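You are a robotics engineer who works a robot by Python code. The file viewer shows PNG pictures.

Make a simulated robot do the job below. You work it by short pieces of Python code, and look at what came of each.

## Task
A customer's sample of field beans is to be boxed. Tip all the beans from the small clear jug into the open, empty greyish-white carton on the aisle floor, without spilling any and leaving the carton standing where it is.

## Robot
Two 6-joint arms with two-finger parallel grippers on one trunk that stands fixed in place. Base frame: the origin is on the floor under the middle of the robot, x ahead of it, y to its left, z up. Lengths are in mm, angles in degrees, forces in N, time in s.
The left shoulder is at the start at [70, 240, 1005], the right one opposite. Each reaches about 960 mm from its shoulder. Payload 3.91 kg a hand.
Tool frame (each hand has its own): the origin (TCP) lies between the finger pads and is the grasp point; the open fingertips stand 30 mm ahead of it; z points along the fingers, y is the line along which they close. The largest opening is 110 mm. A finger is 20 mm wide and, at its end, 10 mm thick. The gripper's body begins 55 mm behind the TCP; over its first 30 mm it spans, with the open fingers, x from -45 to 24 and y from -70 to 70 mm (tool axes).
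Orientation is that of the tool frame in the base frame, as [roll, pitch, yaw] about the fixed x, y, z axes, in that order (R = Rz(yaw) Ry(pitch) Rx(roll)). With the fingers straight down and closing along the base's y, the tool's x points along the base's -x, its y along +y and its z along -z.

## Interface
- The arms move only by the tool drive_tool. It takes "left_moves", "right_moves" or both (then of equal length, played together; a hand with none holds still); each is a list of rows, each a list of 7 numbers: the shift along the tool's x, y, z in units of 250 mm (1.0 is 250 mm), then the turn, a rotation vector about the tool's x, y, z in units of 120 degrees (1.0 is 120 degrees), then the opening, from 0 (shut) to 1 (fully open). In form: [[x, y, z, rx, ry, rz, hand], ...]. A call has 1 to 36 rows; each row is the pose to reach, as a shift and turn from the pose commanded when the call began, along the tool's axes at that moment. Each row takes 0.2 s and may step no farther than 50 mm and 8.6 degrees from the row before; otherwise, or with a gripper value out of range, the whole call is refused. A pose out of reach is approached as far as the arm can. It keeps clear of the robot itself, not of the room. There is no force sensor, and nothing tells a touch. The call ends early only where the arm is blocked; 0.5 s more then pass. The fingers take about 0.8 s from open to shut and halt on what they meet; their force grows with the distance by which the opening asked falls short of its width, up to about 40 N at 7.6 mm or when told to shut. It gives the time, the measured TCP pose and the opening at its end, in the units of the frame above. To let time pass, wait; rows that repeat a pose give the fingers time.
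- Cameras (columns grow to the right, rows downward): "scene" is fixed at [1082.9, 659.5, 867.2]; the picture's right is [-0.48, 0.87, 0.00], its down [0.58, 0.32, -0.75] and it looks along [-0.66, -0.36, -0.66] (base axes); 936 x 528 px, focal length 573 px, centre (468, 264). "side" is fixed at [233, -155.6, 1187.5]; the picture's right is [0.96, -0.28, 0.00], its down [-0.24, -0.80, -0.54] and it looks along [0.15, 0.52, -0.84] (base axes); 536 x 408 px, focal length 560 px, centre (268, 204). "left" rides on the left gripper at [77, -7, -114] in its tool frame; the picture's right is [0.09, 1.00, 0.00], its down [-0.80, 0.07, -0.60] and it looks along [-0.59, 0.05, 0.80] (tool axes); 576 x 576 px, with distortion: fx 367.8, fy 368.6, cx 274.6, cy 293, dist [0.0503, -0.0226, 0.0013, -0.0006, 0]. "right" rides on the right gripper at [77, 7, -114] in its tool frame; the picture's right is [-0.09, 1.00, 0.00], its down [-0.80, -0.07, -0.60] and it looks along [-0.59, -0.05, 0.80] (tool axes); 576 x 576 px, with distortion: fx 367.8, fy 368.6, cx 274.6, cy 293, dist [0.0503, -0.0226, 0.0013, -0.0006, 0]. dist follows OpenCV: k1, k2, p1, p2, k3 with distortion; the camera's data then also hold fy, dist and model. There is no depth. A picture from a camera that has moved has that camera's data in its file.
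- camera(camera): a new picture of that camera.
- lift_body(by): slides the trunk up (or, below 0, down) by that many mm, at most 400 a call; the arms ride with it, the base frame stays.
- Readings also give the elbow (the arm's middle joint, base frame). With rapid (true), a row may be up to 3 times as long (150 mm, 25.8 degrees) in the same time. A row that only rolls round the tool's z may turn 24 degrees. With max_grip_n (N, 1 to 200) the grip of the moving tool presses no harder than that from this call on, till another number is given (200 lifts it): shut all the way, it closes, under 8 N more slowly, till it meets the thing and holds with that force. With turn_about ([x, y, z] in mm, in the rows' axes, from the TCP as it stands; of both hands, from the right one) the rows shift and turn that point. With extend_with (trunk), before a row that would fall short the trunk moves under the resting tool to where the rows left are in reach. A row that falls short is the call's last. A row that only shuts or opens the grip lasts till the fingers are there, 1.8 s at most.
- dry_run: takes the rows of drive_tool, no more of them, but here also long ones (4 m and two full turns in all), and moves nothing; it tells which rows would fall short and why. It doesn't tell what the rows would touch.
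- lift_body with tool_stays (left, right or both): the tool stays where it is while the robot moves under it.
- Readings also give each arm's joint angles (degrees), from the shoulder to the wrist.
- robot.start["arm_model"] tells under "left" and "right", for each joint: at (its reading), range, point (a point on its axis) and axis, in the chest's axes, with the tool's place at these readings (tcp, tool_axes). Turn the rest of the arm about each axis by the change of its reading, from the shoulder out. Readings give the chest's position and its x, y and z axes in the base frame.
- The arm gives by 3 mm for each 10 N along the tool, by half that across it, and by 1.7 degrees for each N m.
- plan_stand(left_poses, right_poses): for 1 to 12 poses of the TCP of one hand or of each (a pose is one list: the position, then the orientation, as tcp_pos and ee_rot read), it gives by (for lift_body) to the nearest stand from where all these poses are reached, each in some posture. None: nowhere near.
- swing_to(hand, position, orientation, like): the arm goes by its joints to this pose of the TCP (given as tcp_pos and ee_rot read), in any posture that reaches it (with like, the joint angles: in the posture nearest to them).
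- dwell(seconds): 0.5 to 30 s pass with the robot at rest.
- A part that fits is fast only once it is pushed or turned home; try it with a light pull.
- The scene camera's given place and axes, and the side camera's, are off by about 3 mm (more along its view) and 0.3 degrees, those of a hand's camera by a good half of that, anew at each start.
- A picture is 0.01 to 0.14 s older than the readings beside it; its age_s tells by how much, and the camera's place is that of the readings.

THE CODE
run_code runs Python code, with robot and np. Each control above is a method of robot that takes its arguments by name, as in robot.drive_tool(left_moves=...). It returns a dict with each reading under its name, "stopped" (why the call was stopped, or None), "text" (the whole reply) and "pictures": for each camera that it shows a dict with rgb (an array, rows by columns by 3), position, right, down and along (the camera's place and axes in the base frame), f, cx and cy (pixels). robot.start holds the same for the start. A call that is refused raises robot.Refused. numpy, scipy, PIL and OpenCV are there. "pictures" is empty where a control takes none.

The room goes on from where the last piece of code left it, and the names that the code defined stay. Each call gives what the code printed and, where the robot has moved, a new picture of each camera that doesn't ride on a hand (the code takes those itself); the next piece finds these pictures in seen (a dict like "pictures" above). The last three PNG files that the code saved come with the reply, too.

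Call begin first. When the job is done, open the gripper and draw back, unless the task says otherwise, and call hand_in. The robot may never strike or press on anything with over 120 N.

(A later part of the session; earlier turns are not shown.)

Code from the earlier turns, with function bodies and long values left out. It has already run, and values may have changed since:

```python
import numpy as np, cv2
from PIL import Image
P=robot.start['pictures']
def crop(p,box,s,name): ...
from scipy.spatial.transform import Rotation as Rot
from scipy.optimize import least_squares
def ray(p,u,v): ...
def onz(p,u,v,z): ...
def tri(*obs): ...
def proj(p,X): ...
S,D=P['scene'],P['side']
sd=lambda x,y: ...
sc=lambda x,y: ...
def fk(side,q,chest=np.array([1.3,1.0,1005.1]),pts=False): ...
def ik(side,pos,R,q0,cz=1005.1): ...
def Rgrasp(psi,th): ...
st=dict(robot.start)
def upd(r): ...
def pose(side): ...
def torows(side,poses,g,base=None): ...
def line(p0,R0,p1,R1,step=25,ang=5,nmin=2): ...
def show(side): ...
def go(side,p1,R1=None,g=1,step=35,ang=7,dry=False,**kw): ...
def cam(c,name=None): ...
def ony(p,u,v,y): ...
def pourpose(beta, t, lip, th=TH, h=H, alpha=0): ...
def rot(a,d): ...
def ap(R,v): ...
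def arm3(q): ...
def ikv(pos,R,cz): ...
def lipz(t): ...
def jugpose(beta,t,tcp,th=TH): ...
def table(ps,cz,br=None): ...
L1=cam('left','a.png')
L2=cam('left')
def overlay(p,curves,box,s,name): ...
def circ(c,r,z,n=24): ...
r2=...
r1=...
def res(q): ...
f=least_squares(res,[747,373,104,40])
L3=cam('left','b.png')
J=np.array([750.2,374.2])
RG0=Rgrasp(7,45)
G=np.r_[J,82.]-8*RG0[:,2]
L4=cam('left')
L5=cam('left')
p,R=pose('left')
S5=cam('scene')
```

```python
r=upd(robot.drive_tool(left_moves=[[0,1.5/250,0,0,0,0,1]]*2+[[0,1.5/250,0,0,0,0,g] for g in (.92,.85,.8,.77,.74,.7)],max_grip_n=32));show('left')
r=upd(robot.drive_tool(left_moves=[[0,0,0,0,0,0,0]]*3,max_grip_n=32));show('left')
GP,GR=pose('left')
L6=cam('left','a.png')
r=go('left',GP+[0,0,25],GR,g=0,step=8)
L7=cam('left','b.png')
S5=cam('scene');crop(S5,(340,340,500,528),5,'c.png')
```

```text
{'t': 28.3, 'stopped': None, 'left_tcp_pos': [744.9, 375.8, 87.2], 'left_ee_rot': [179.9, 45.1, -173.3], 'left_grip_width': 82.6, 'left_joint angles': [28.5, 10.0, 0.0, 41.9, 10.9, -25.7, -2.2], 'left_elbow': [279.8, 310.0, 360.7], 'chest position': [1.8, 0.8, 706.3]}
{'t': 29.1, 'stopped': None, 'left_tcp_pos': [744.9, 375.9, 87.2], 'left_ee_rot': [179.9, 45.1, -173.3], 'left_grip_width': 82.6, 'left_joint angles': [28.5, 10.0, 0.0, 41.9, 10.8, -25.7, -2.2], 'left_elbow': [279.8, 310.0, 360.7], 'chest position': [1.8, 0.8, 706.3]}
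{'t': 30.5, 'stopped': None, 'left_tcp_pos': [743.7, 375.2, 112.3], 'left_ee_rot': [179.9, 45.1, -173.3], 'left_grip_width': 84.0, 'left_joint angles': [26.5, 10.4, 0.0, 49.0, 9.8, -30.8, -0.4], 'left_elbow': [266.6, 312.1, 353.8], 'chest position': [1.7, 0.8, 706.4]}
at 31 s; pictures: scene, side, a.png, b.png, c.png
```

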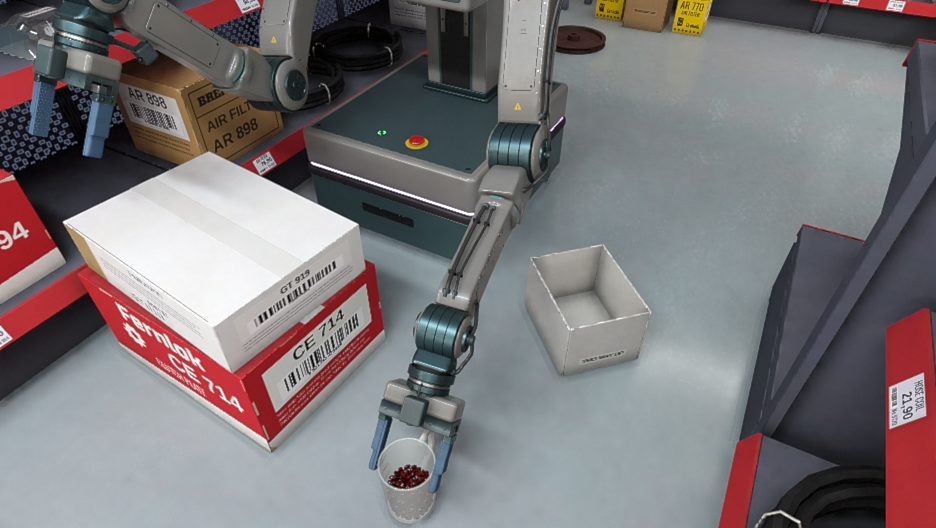

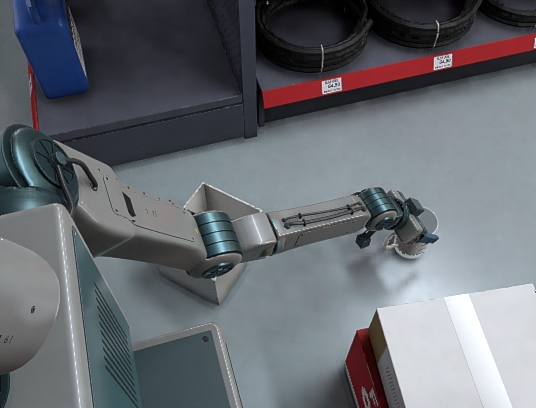

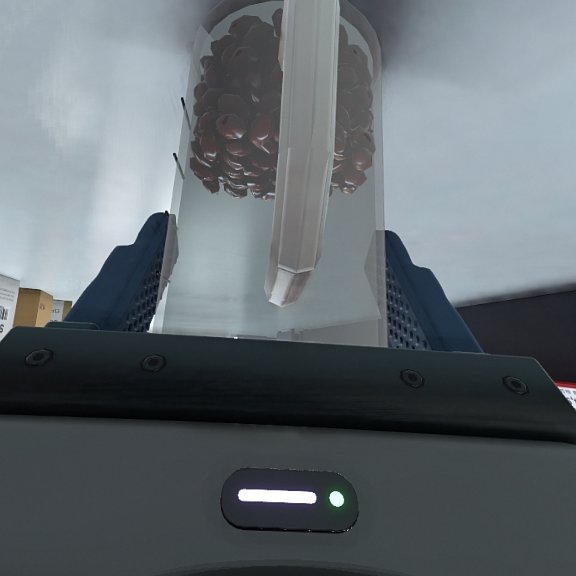

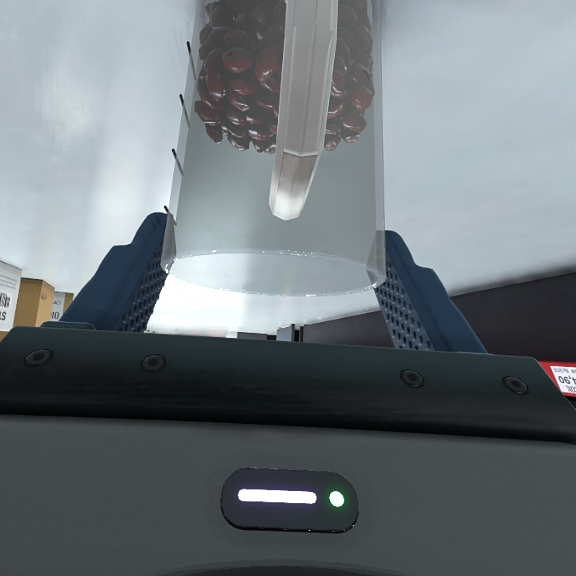

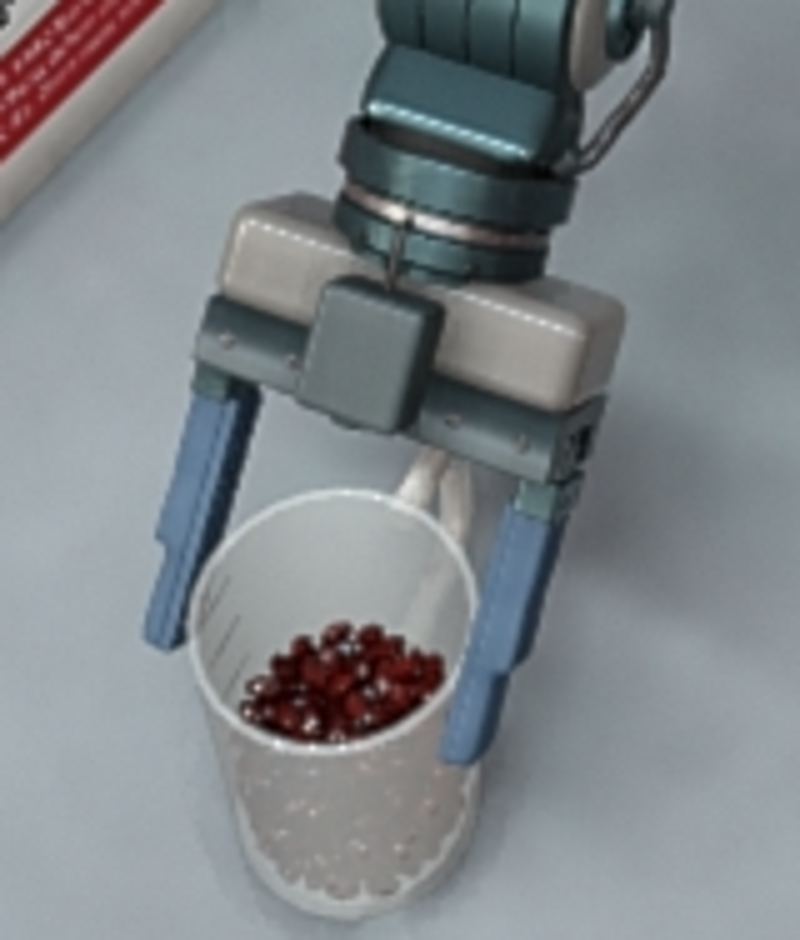

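```python
print(r['text'])
overlay(L7,[circ(J,41,111)],(120,150,440,360),4,'a.png')
overlay(L6,[circ(J,41,111)],(120,150,440,360),4,'b.png')
a=Image.fromarray(S['rgb']).crop((360,415,460,528)).resize((600,678),Image.BICUBIC);b=Image.fromarray(S5['rgb']).crop((360,415,460,528)).resize((600,678),Image.BICUBIC)
Image.fromarray(np.hstack([a,b])).save('c.png')
```

```text
t: 30.5
left_tcp_pos: [743.7, 375.2, 112.3]
left_ee_rot: [179.9, 45.1, -173.3]
left_grip_width: 84.0
left_joint angles: [26.5, 10.4, 0.0, 49.0, 9.8, -30.8, -0.4]
left_elbow: [266.6, 312.1, 353.8]
right_tcp_pos: [717.8, -172.5, 489.8]
right_ee_rot: [-179.8, 35.3, -179.9]
right_grip_width: 110.0
right_joint angles: [39.0, -10.2, 0.0, 96.8, -10.4, -100.2, -1.3]
right_elbow: [340.4, -166.9, 402.7]
left joints allow a turn about the tool's z of: [170.0, -170.0]
trunk travel left (down, up): [-200.0, 740.0]
chest position: [1.7, 0.8, 706.4]
chest axes: [[1.0, 0.0, -0.0034], [0.0, 1.0, -0.0007], [0.0034, 0.0007, 1.0]]
at 31 s; pictures: a.png, b.png, c.png
```

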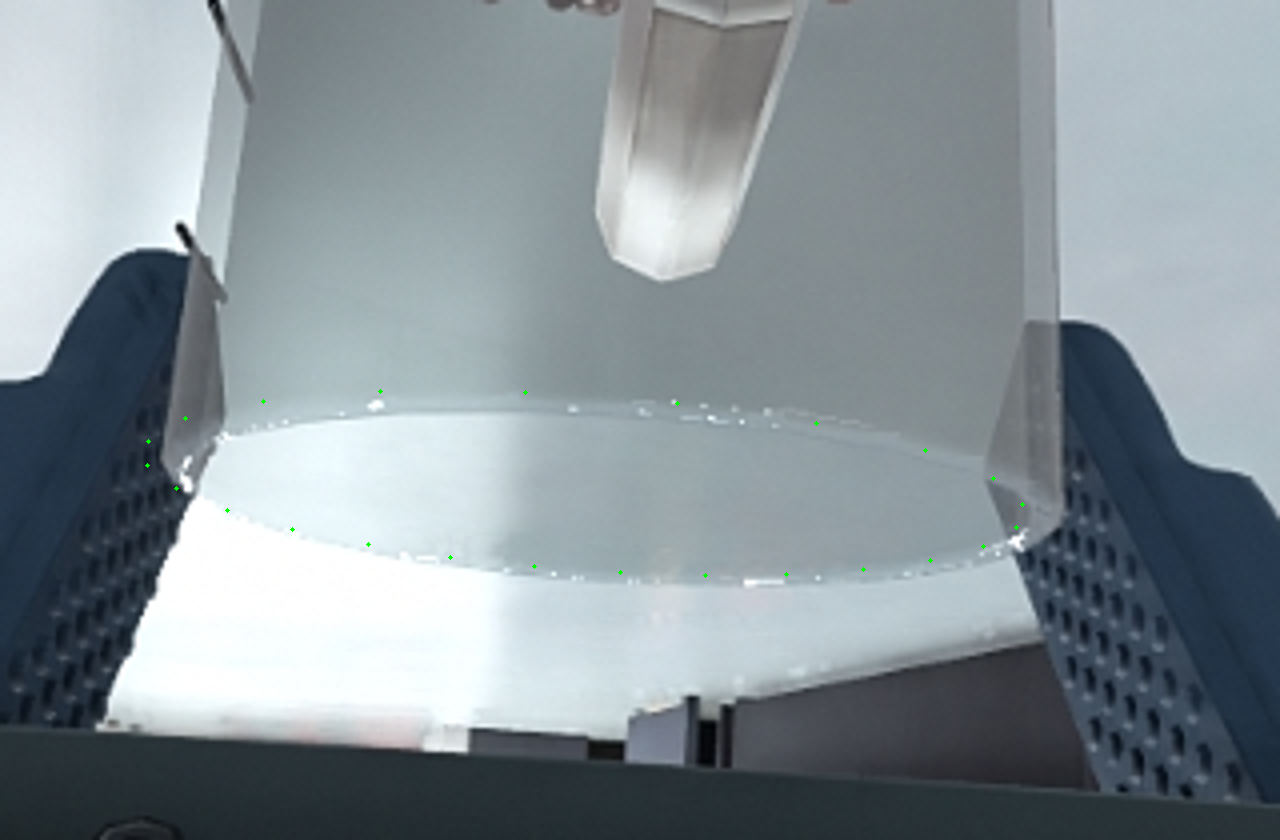

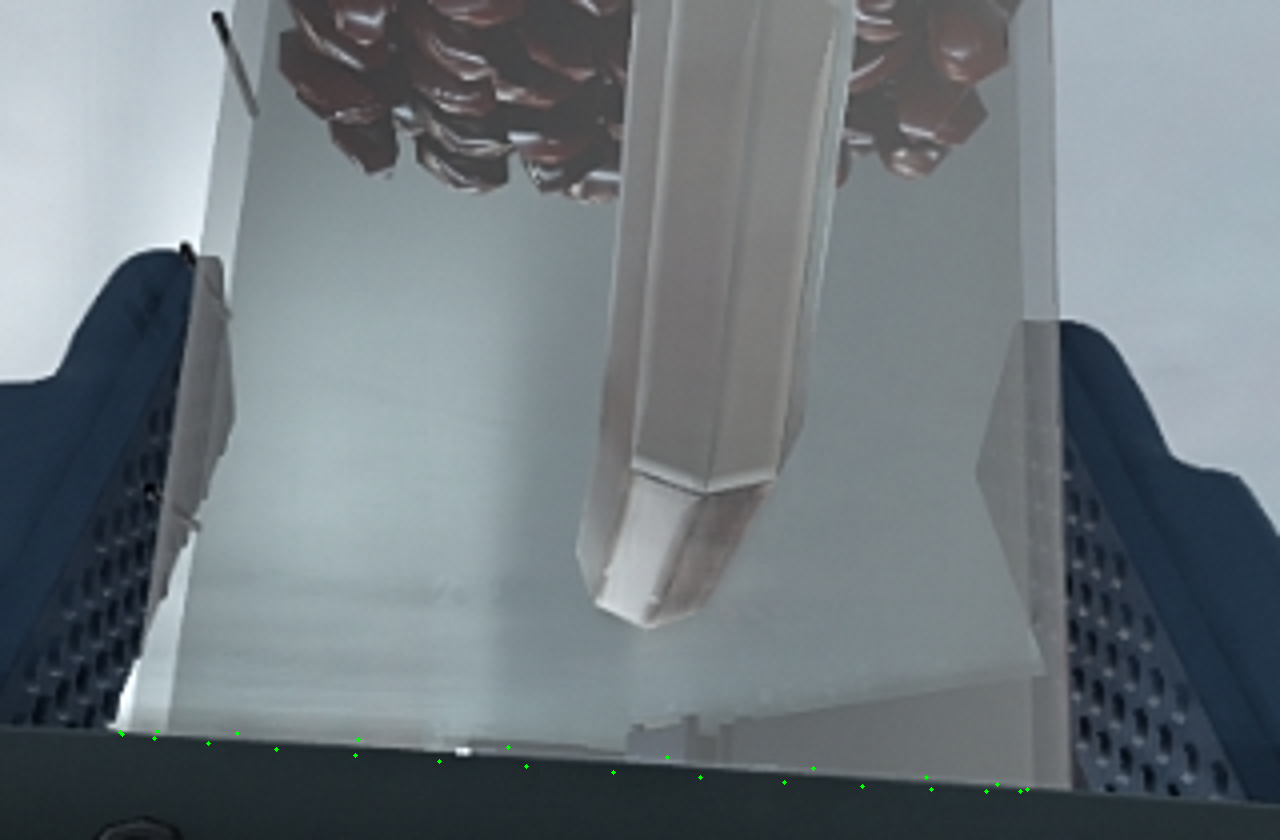

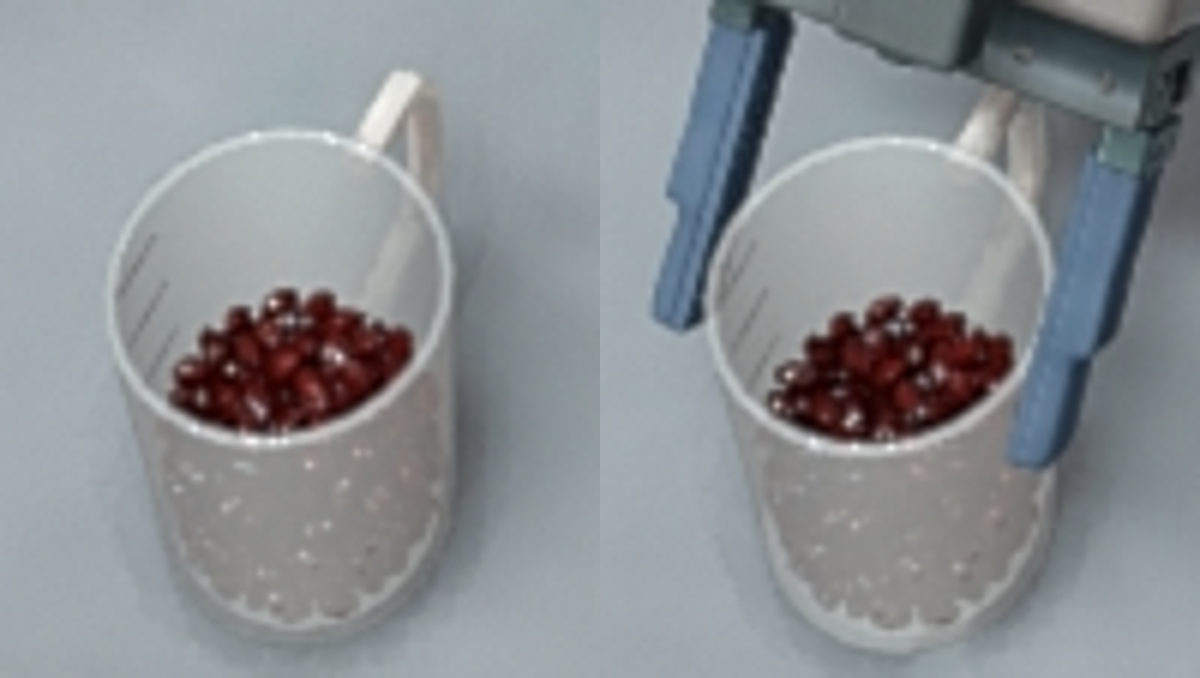

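```python
def hold(g,n=3,**kw):
    r=upd(robot.drive_tool(left_moves=[[0,0,0,0,0,0,g]]*n,**kw));return r
hold(.8,2);hold(.92,3);show('left')
L8=cam('left')
r=go('left',GP+[2,0.3,-1],GR,g=.92,step=8)
for F in (5,15,200):
    r=hold(0,4,max_grip_n=F);print(F,st['t'],st['left_grip_width'],st['left_tcp_pos'])
    r=upd(robot.dwell(seconds=0.7));print(F,st['t'],st['left_grip_width'])
print(r['text'])
L9=cam('left','a.png')
```

```text
{'t': 33.0, 'stopped': None, 'left_tcp_pos': [743.7, 374.9, 113.8], 'left_ee_rot': [-179.9, 45.0, -173.2], 'left_grip_width': 101.3, 'left_joint angles': [26.4, 10.4, 0.0, 49.3, 9.9, -31.1, -0.4], 'left_elbow': [264.8, 315.1, 354.5], 'chest position': [1.7, 0.8, 706.3]}
{'t': 34.7, 'stopped': None, 'left_tcp_pos': [747.3, 378.1, 85.7], 'left_ee_rot': [179.9, 45.5, -173.3], 'left_grip_width': 101.3, 'left_joint angles': [29.2, 10.0, 0.0, 40.0, 11.4, -24.2, -2.9], 'left_elbow': [284.2, 310.2, 363.3], 'chest position': [1.7, 0.8, 706.3]}
5 37.8 82.8 [747.6, 378.3, 85.9]
5 38.5 82.9
15 39.4 82.6 [747.7, 378.3, 85.9]
15 40.1 82.6
200 41.0 82.3 [747.3, 378.2, 85.9]
200 41.7 82.3
t: 41.7
left_tcp_pos: [747.5, 378.3, 85.9]
left_ee_rot: [179.8, 45.2, -173.4]
left_grip_width: 82.3
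left_joint angles: [29.3, 10.0, 0.0, 40.0, 11.2, -24.4, -2.8]
left_elbow: [287.1, 309.1, 362.9]
right_tcp_pos: [717.7, -172.5, 489.8]
right_ee_rot: [-179.8, 35.3, -179.9]
right_grip_width: 110.0
right_joint angles: [39.0, -10.2, 0.0, 96.8, -10.4, -100.2, -1.3]
right_elbow: [340.4, -166.9, 402.7]
trunk travel left (down, up): [-200.0, 740.0]
chest position: [1.7, 0.8, 706.3]
chest axes: [[1.0, 0.0, -0.0035], [0.0, 1.0, -0.0007], [0.0035, 0.0007, 1.0]]
at 42 s; pictures: scene, side, a.png
```

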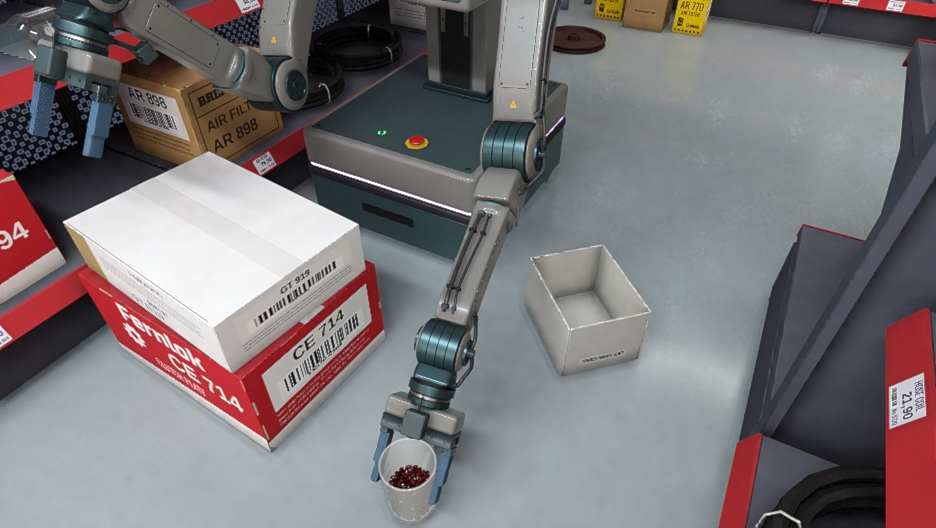

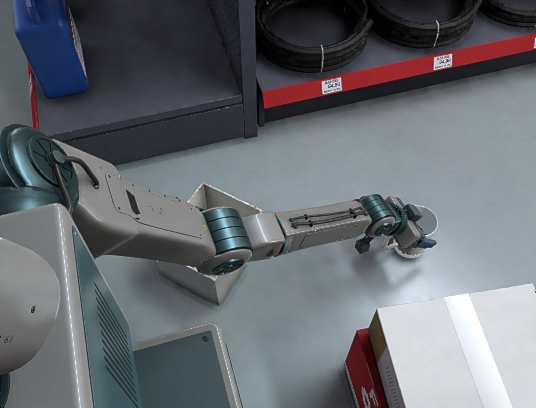

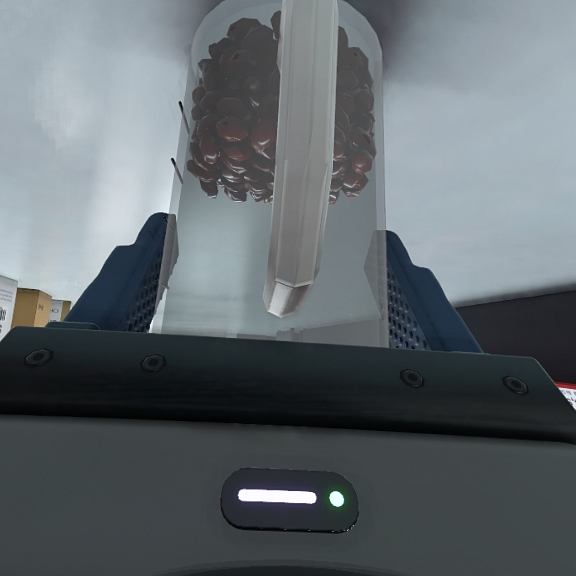

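```python
GP,GR=pose('left')
r=go('left',GP+[0,0,10],GR,g=0,step=2.5)
L10=cam('left')
r=upd(robot.dwell(seconds=1.5));show('left')
L11=cam('left')
Image.fromarray(np.hstack([x['rgb'][:380,130:430] for x in (L9,L10,L11)])).resize((1350,570)).save('a.png')
```

```text
{'t': 43.2, 'stopped': None, 'left_tcp_pos': [747.0, 377.0, 92.9], 'left_ee_rot': [179.8, 45.3, -173.3], 'left_grip_width': 82.3, 'left_joint angles': [28.3, 10.1, 0.0, 43.3, 10.7, -26.7, -1.9], 'left_elbow': [280.2, 312.6, 359.6], 'chest position': [1.9, 0.9, 706.3]}
{'t': 44.7, 'stopped': None, 'left_tcp_pos': [747.2, 378.4, 95.6], 'left_ee_rot': [179.7, 45.3, -173.3], 'left_grip_width': 82.3, 'left_joint angles': [28.4, 10.2, 0.0, 43.3, 10.7, -26.7, -1.9], 'left_elbow': [280.2, 312.6, 359.6], 'chest position': [2.0, 0.9, 706.3]}
at 45 s; pictures: scene, side, a.png
```

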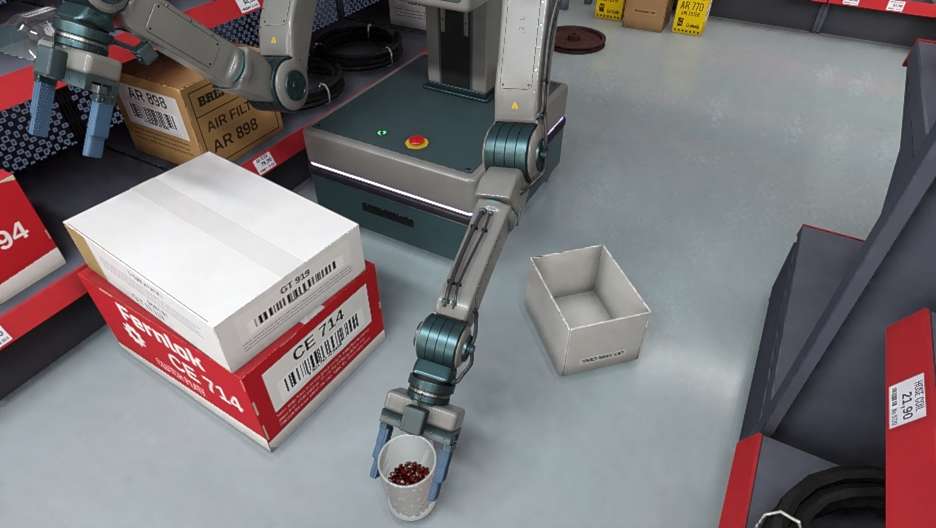

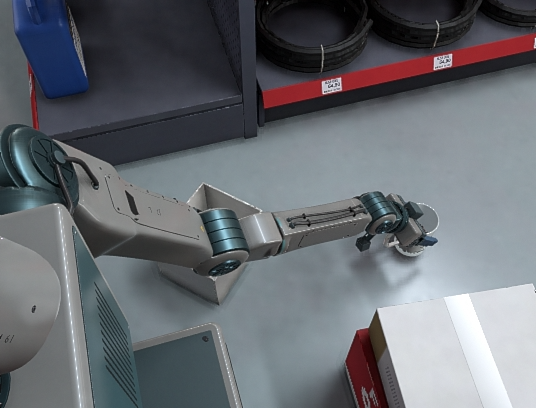

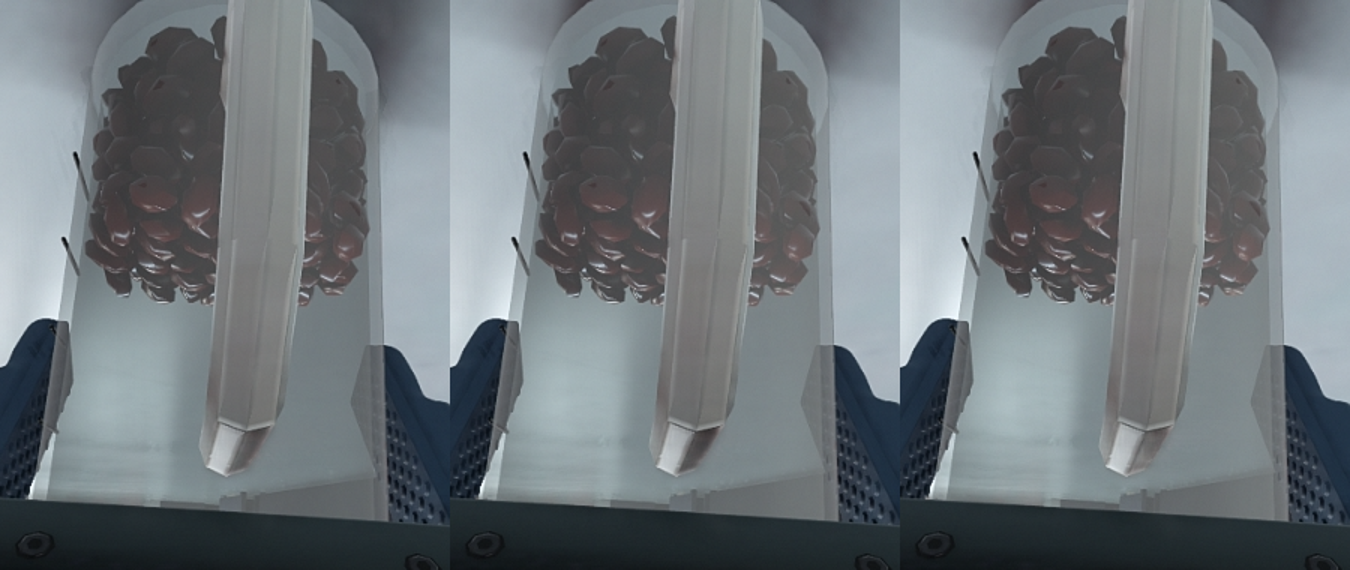

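```python
r=go('left',GP+[0,0,35],GR,g=0,step=8)
r=go('left',[660,380,125],GR,g=0,step=15)
La=cam('left')
Rt=GR@Rot.from_euler('y',35,degrees=True).as_matrix()
print(Rt[:,2])
r=go('left',[660,380,125],Rt,g=0,step=15,ang=4)
r=upd(robot.dwell(seconds=2));show('left')
Lb=cam('left')
Image.fromarray(np.hstack([x['rgb'][:380,130:430] for x in (L9,La,Lb)])).resize((1350,570)).save('a.png')
```

```text
{'t': 46.1, 'stopped': None, 'left_tcp_pos': [746.8, 378.5, 119.1], 'left_ee_rot': [179.7, 45.3, -173.3], 'left_grip_width': 82.3, 'left_joint angles': [26.6, 10.7, 0.0, 50.2, 9.9, -31.9, -0.3], 'left_elbow': [266.7, 314.8, 356.1], 'chest position': [1.9, 0.9, 706.3]}
{'t': 48.5, 'stopped': None, 'left_tcp_pos': [662.1, 379.2, 125.8], 'left_ee_rot': [180.0, 45.1, -173.6], 'left_grip_width': 82.3, 'left_joint angles': [11.9, 13.3, 0.0, 71.7, 10.4, -38.7, 3.6], 'left_elbow': [173.3, 331.7, 318.3], 'chest position': [1.7, 1.0, 706.3]}
[ 0.17557899  0.02319363 -0.98419209]
{'t': 51.8, 'stopped': None, 'left_tcp_pos': [657.9, 380.5, 126.0], 'left_ee_rot': [-179.8, 10.1, -173.2], 'left_grip_width': 82.2, 'left_joint angles': [27.0, 12.8, 0.0, 58.6, 11.5, -75.9, 0.1], 'left_elbow': [268.2, 331.1, 359.2], 'chest position': [1.9, 1.0, 706.3]}
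{'t': 53.9, 'stopped': None, 'left_tcp_pos': [658.0, 380.4, 125.9], 'left_ee_rot': [-179.8, 10.2, -173.2], 'left_grip_width': 82.3, 'left_joint angles': [27.0, 12.8, 0.0, 58.6, 11.5, -75.8, 0.1], 'left_elbow': [268.2, 331.1, 359.2], 'chest position': [1.9, 1.0, 706.3]}
at 54 s; pictures: scene, side, a.png
```

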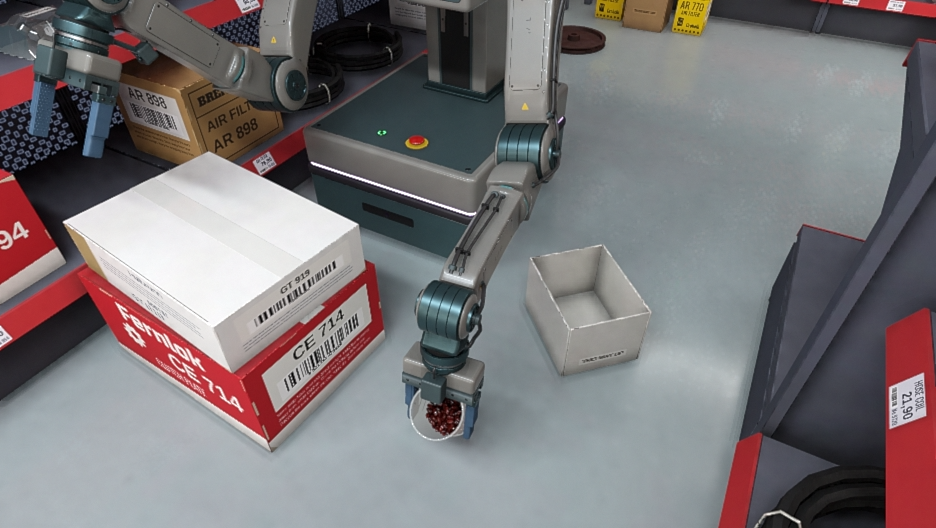

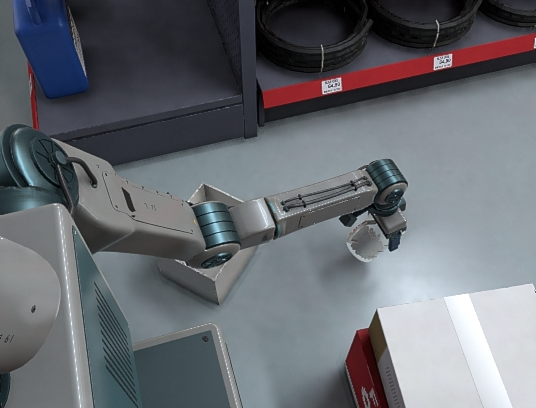

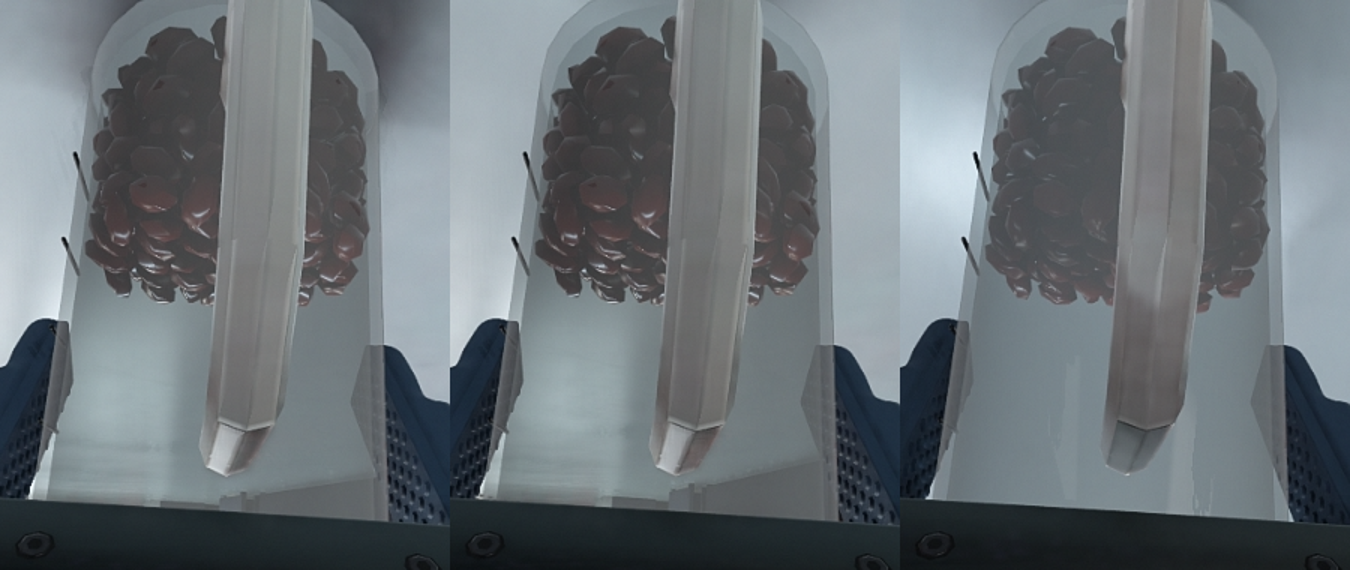

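```python
r=go('left',[640,390,190],jugpose(7,12,[0,0,0])[1],g=0,step=15,ang=4)
r=upd(robot.lift_body(by=95));show('left')
print('carton from the hand camera',onz(P['left'],297,144,131),onz(P['left'],437,26,131))
C=np.array([288.,478.]);B=-139.
def pp(t,z=None,back=12,B=B):
    Rj=Rot.from_euler('z',B,degrees=True).as_matrix()@Rot.from_euler('y',t,degrees=True).as_matrix()
    if z is None:
        z=max(153+111*np.cos(np.radians(t)),156)
    lip=np.r_[C-back*np.array([np.cos(np.radians(B)),np.sin(np.radians(B))]),z]
    return lip+Rj@(np.array([-5,0,86.])-np.array([42,0,111.])),Rj@Rgrasp(0,45)
p0,R0=pose('left');pe=pp(30,262)[0];print(pe)
def carry(s): return jugpose(7+(B-7)*s,12+18*s,p0*(1-s)+pe*s)
path=[carry(s) for s in np.linspace(0,1,13)[1:]]+[pp(t) for t in range(40,141,10)]
table(path,801)
# rotation vectors unwrapped along the path for the dry run
rows=torows('left',path,0)
print(robot.dry_run(left_moves=rows)['text'])
```

```text
{'t': 56.2, 'stopped': None, 'left_tcp_pos': [641.7, 389.6, 189.3], 'left_ee_rot': [179.4, 32.8, -173.4], 'left_grip_width': 82.2, 'left_joint angles': [13.1, 16.6, 0.0, 83.6, 12.7, -64.0, 5.6], 'left_elbow': [176.8, 355.3, 327.7], 'chest position': [1.7, 1.0, 706.3]}
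{'t': 58.1, 'stopped': None, 'left_tcp_pos': [641.4, 389.1, 283.3], 'left_ee_rot': [179.4, 32.9, -173.5], 'left_grip_width': 82.3, 'left_joint angles': [13.0, 16.7, 0.0, 83.7, 12.7, -64.1, 5.6], 'left_elbow': [180.4, 356.1, 421.4], 'chest position': [4.0, 1.7, 799.7]}
carton from the hand camera [415.48965046 491.63178977 131.        ] [305.09661999 604.85348728 131.        ]
[337.20947516 520.77714413 263.84936491]
[616. 400. 282.] [ 10.  21.  85.  25. -64.  -8.] 0 el [157. 389. 430.] wr [517. 409. 444.]
[591. 411. 280.] [  8.  26.  85.  36. -66. -21.] 0 el [140. 418. 439.] wr [500. 439. 445.]
[565. 422. 278.] [  6.  30.  86.  45. -68. -34.] 0 el [127. 443. 450.] wr [486. 467. 445.]
[540. 433. 277.] [  4.  33.  85.  52. -71. -47.] 0 el [116. 463. 461.] wr [476. 490. 446.]
[515. 444. 275.] [  3.  36.  85.  58. -75. -60.] 0 el [108. 479. 471.] wr [466. 510. 447.]
[489. 455. 274.] [  2.  38.  84.  61. -79. -72.] 0 el [100. 492. 479.] wr [458. 525. 447.]
[464. 466. 272.] [  0.  40.  84.  62. -83. -84.] 0 el [ 92. 502. 487.] wr [449. 537. 448.]
[439. 477. 270.] [ -1.  41.  85.  63. -87. -95.] 0 el [ 83. 511. 494.] wr [439. 545. 448.]
[413. 488. 269.] [  -4.   43.   86.   62.  -89. -106.] 0 el [ 72. 520. 502.] wr [427. 550. 448.]
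[388. 499. 267.] [  -6.   45.   88.   61.  -90. -117.] 0 el [ 58. 529. 511.] wr [412. 552. 448.]
[363. 510. 265.] [ -10.   47.   90.   60.  -90. -128.] 0 el [ 42. 539. 522.] wr [395. 553. 448.]
[337. 521. 264.] [ -14.   49.   93.   59.  -89. -138.] 0 el [ 25. 550. 537.] wr [374. 553. 447.]
[336. 520. 249.] [ -19.   49.   97.   51.  -80. -135.] 0 el [  3. 548. 539.] wr [349. 531. 438.]
[334. 518. 244.] [ -23.   48.  101.   41.  -71. -129.] 0 el [-20. 546. 543.] wr [322. 507. 434.]
[331. 515. 237.] [ -27.   46.  104.   29.  -64. -124.] 0 el [-43. 533. 538.] wr [294. 483. 420.]
[327. 512. 227.] [ -30.   41.  106.   14.  -58. -118.] 0 el [-68. 510. 525.] wr [266. 459. 399.]
[322. 507. 214.] [ -32.   35.  105.   -3.  -51. -113.] 0 el [-91. 477. 508.] wr [239. 436. 370.]
[316. 502. 203.] [ -33.   29.  102.  -22.  -44. -104.] 0 el [-110.  441.  493.] wr [214. 414. 337.]
[309. 497. 207.] [-35.  25. 100. -42. -40. -91.] 0 el [-125.  414.  486.] wr [192. 395. 316.]
[303. 491. 209.] [-35.  21.  97. -65. -39. -75.] 0 el [-135.  386.  478.] wr [173. 378. 289.]
[296. 485. 209.] [-35.  17.  92. -88. -42. -57.] 0 el [-136.  362.  469.] wr [157. 364. 258.]
[289. 479. 208.] [ -33.   14.   86. -107.  -48.  -43.] 0 el [-129.  342.  458.] wr [146. 354. 225.]
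[282. 473. 205.] [ -30.   12.   77. -120.  -58.  -32.] 0 el [-113.  328.  445.] wr [139. 349. 189.]
every row is in reach
at 58 s; pictures: scene, side
```

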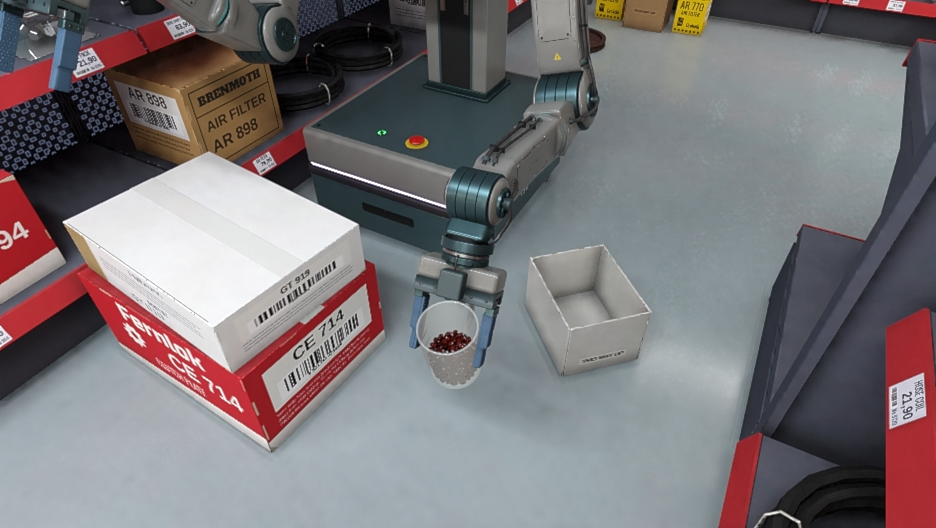

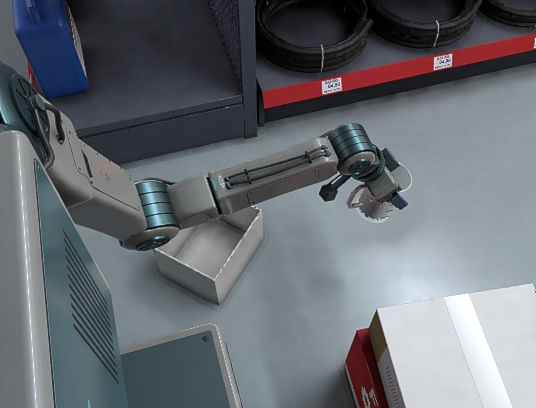

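```python
C=np.array([290.,479.]);pe=pp(30,262)[0]
sm=lambda t:t*t*(3-2*t)
def play(ps,g=0):
    r=upd(robot.drive_tool(left_moves=torows('left',ps,g)));show('left')
    p,R=pose('left');print('err',(p-ps[-1][0]).round(1),np.degrees(Rot.from_matrix(R.T@ps[-1][1]).magnitude()).round(1))
    return r
r=play([carry(sm(i/36)) for i in range(1,37)])
Lc=cam('left','a.png')
```

```text
{'t': 65.6, 'stopped': None, 'left_tcp_pos': [337.4, 520.0, 264.7], 'left_ee_rot': [179.9, 15.0, 41.2], 'left_grip_width': 82.2, 'left_joint angles': [-14.2, 49.7, 0.0, 93.3, 59.4, -88.6, -137.3], 'left_elbow': [25.8, 553.4, 539.1], 'chest position': [2.4, 1.6, 799.3]}
err [-1.8 -1.8  0.9] 0.2
at 66 s; pictures: scene, side, a.png
```

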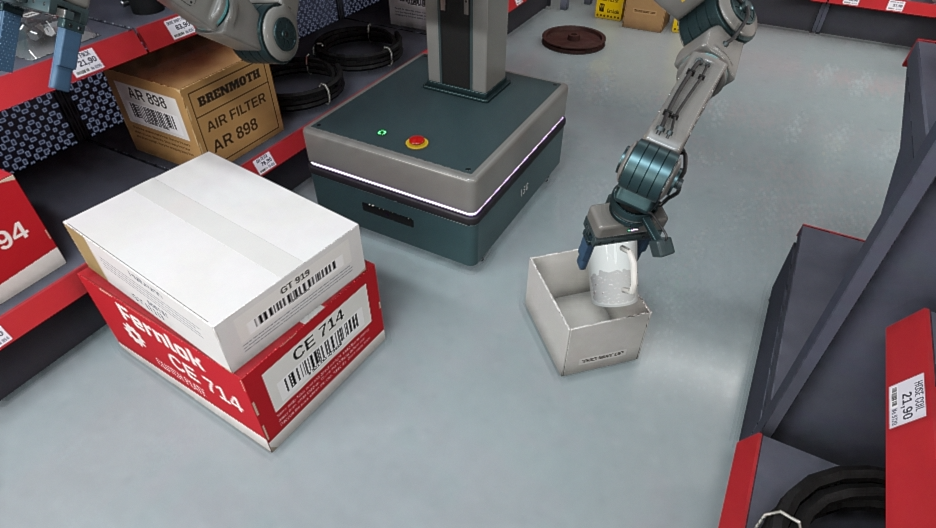

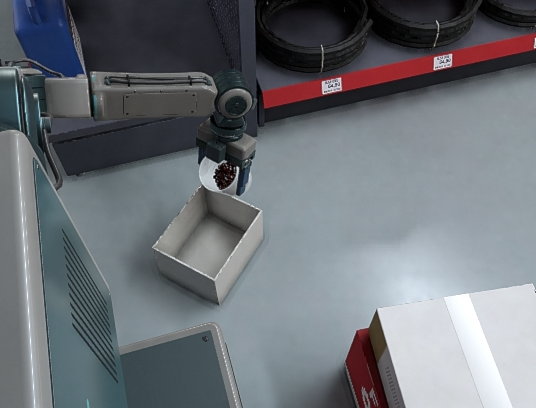

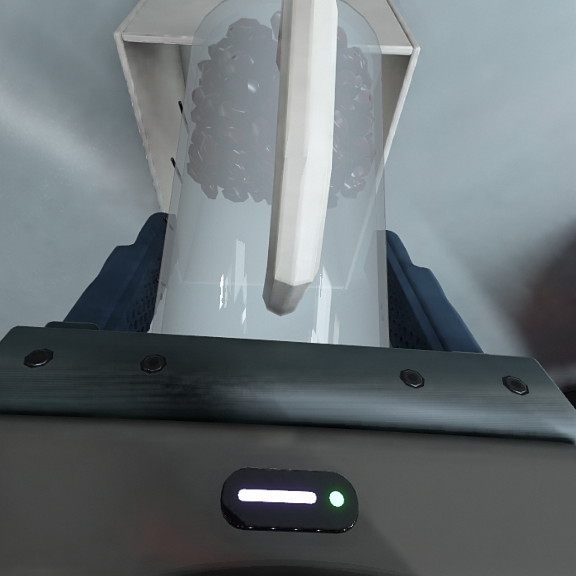

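```python
print([onz(Lc,*q,131).round() for q in [(114,33),(420,48),(335,290)]])
def tilt(t0,t1,n,**kw): return play([pp(t0+(t1-t0)*sm(i/n),**kw) for i in range(1,n+1)])
r=tilt(30,60,18)
Ld=cam('left','a.png')
def look():
    a=cam('scene');b=cam('side')
    A=Image.fromarray(a['rgb']).crop((480,170,700,400)).resize((770,805),Image.BICUBIC)
    Bb=Image.fromarray(b['rgb']).crop((110,120,310,329)).resize((770,805),Image.BICUBIC)
    Image.fromarray(np.hstack([A,Bb])).save('b.png')
look()
```

```text
[array([303., 605., 131.]), array([414., 491., 131.]), array([262., 359., 131.])]
{'t': 69.7, 'stopped': None, 'left_tcp_pos': [334.5, 516.5, 236.2], 'left_ee_rot': [179.7, -14.9, 41.0], 'left_grip_width': 82.3, 'left_joint angles': [-27.2, 46.5, 0.0, 104.6, 29.4, -64.2, -123.3], 'left_elbow': [-42.5, 533.7, 539.5], 'chest position': [2.2, 1.5, 799.3]}
err [ 1.4  0.  -0.5] 0.3
at 70 s; pictures: scene, side, a.png, b.png
```

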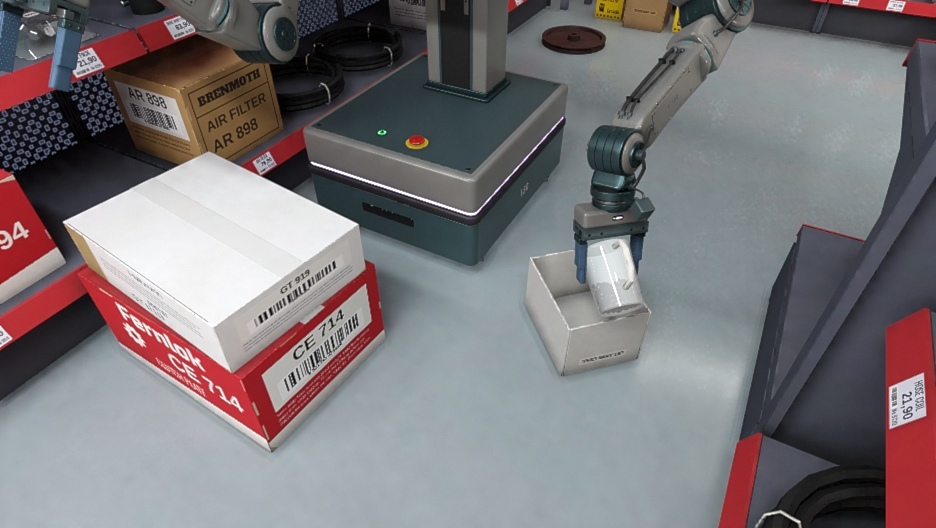

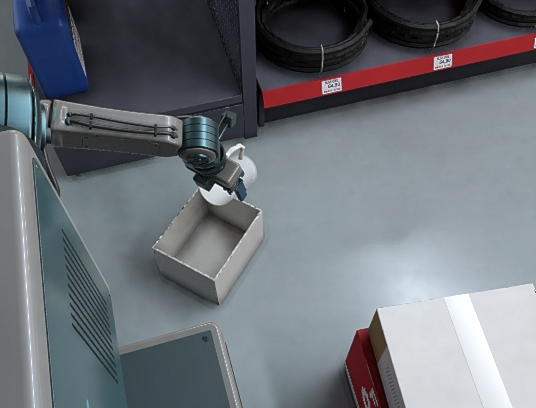

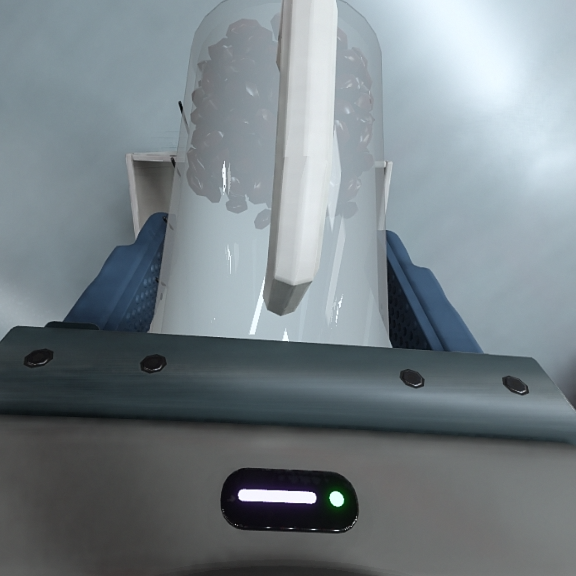

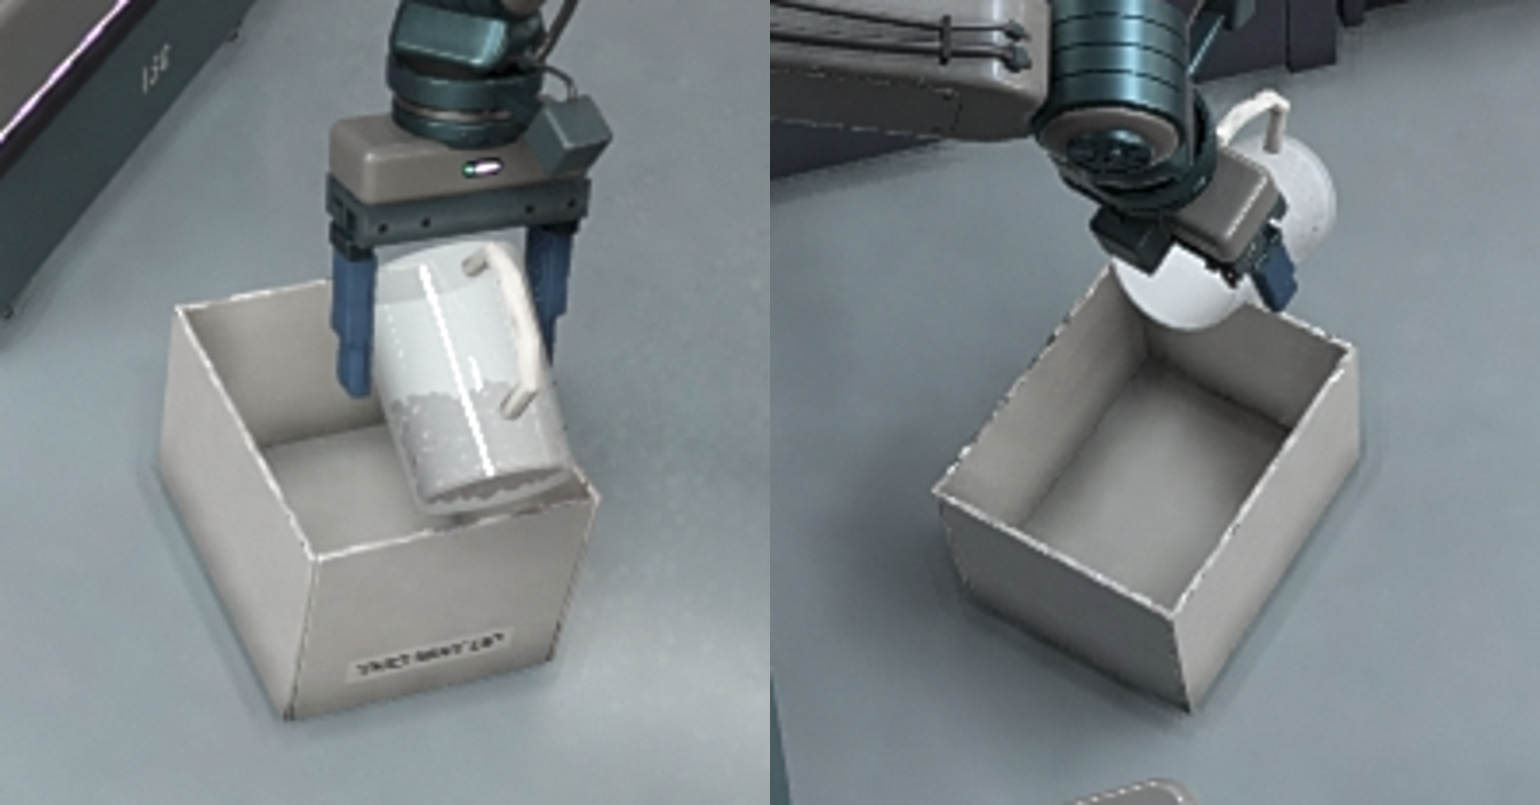

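```python
r=tilt(60,88,28)
Ld=cam('left','a.png');look()
```

```text
{'t': 75.5, 'stopped': None, 'left_tcp_pos': [319.2, 505.7, 204.1], 'left_ee_rot': [180.0, -42.8, 40.9], 'left_grip_width': 82.2, 'left_joint angles': [-33.1, 31.1, 0.0, 102.9, -17.1, -45.9, -106.1], 'left_elbow': [-103.4, 452.1, 494.8], 'chest position': [2.0, 1.2, 799.3]}
err [0.  1.4 1.1] 0.2
at 76 s; pictures: scene, side, a.png, b.png
```

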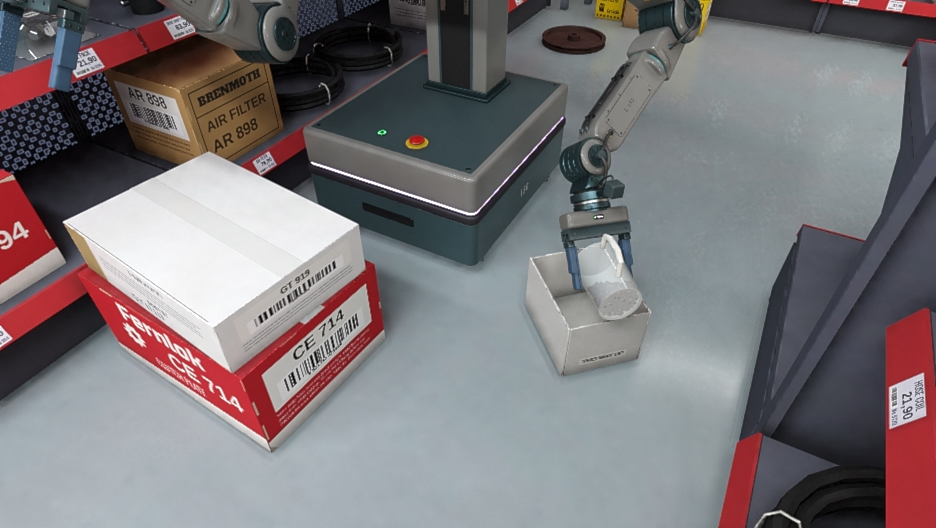

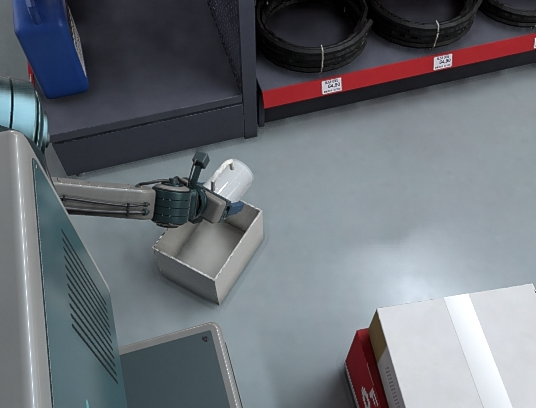

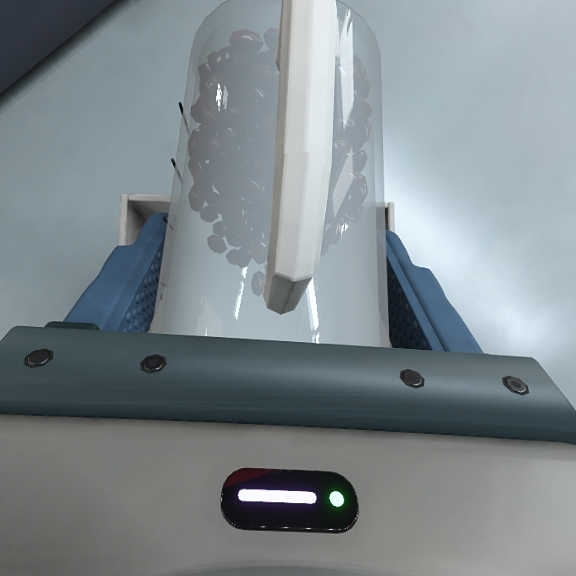

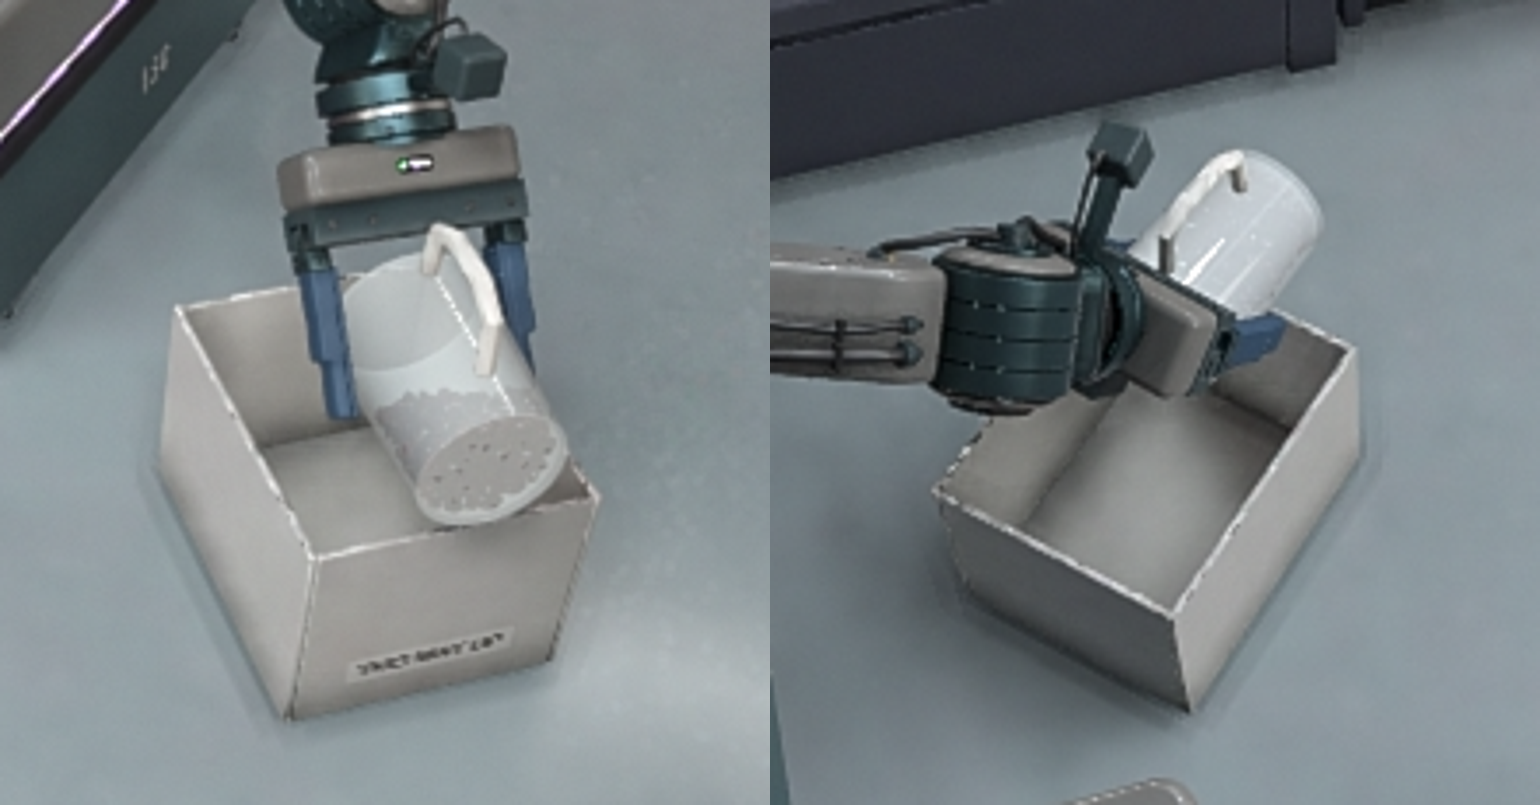

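```python
zl=lambda t:float(np.interp(t,[88,100,115,135,140],[157,146,146,156,160]))
def tilt2(t0,t1,n): 
    ts=[t0+(t1-t0)*sm(i/n) for i in range(1,n+1)]
    return play([pp(t,zl(t)) for t in ts])
r=tilt2(88,106,30)
Ld=cam('left','a.png');look()
```

```text
{'t': 81.7, 'stopped': None, 'left_tcp_pos': [307.5, 492.9, 197.4], 'left_ee_rot': [-179.7, -61.0, 41.1], 'left_grip_width': 82.2, 'left_joint angles': [-34.3, 21.7, 0.0, 97.1, -57.4, -38.9, -80.8], 'left_elbow': [-127.4, 390.4, 471.6], 'chest position': [1.9, 0.8, 798.6]}
err [ 0.1 -1.2 -0.7] 0.4
at 82 s; pictures: scene, side, a.png, b.png
```

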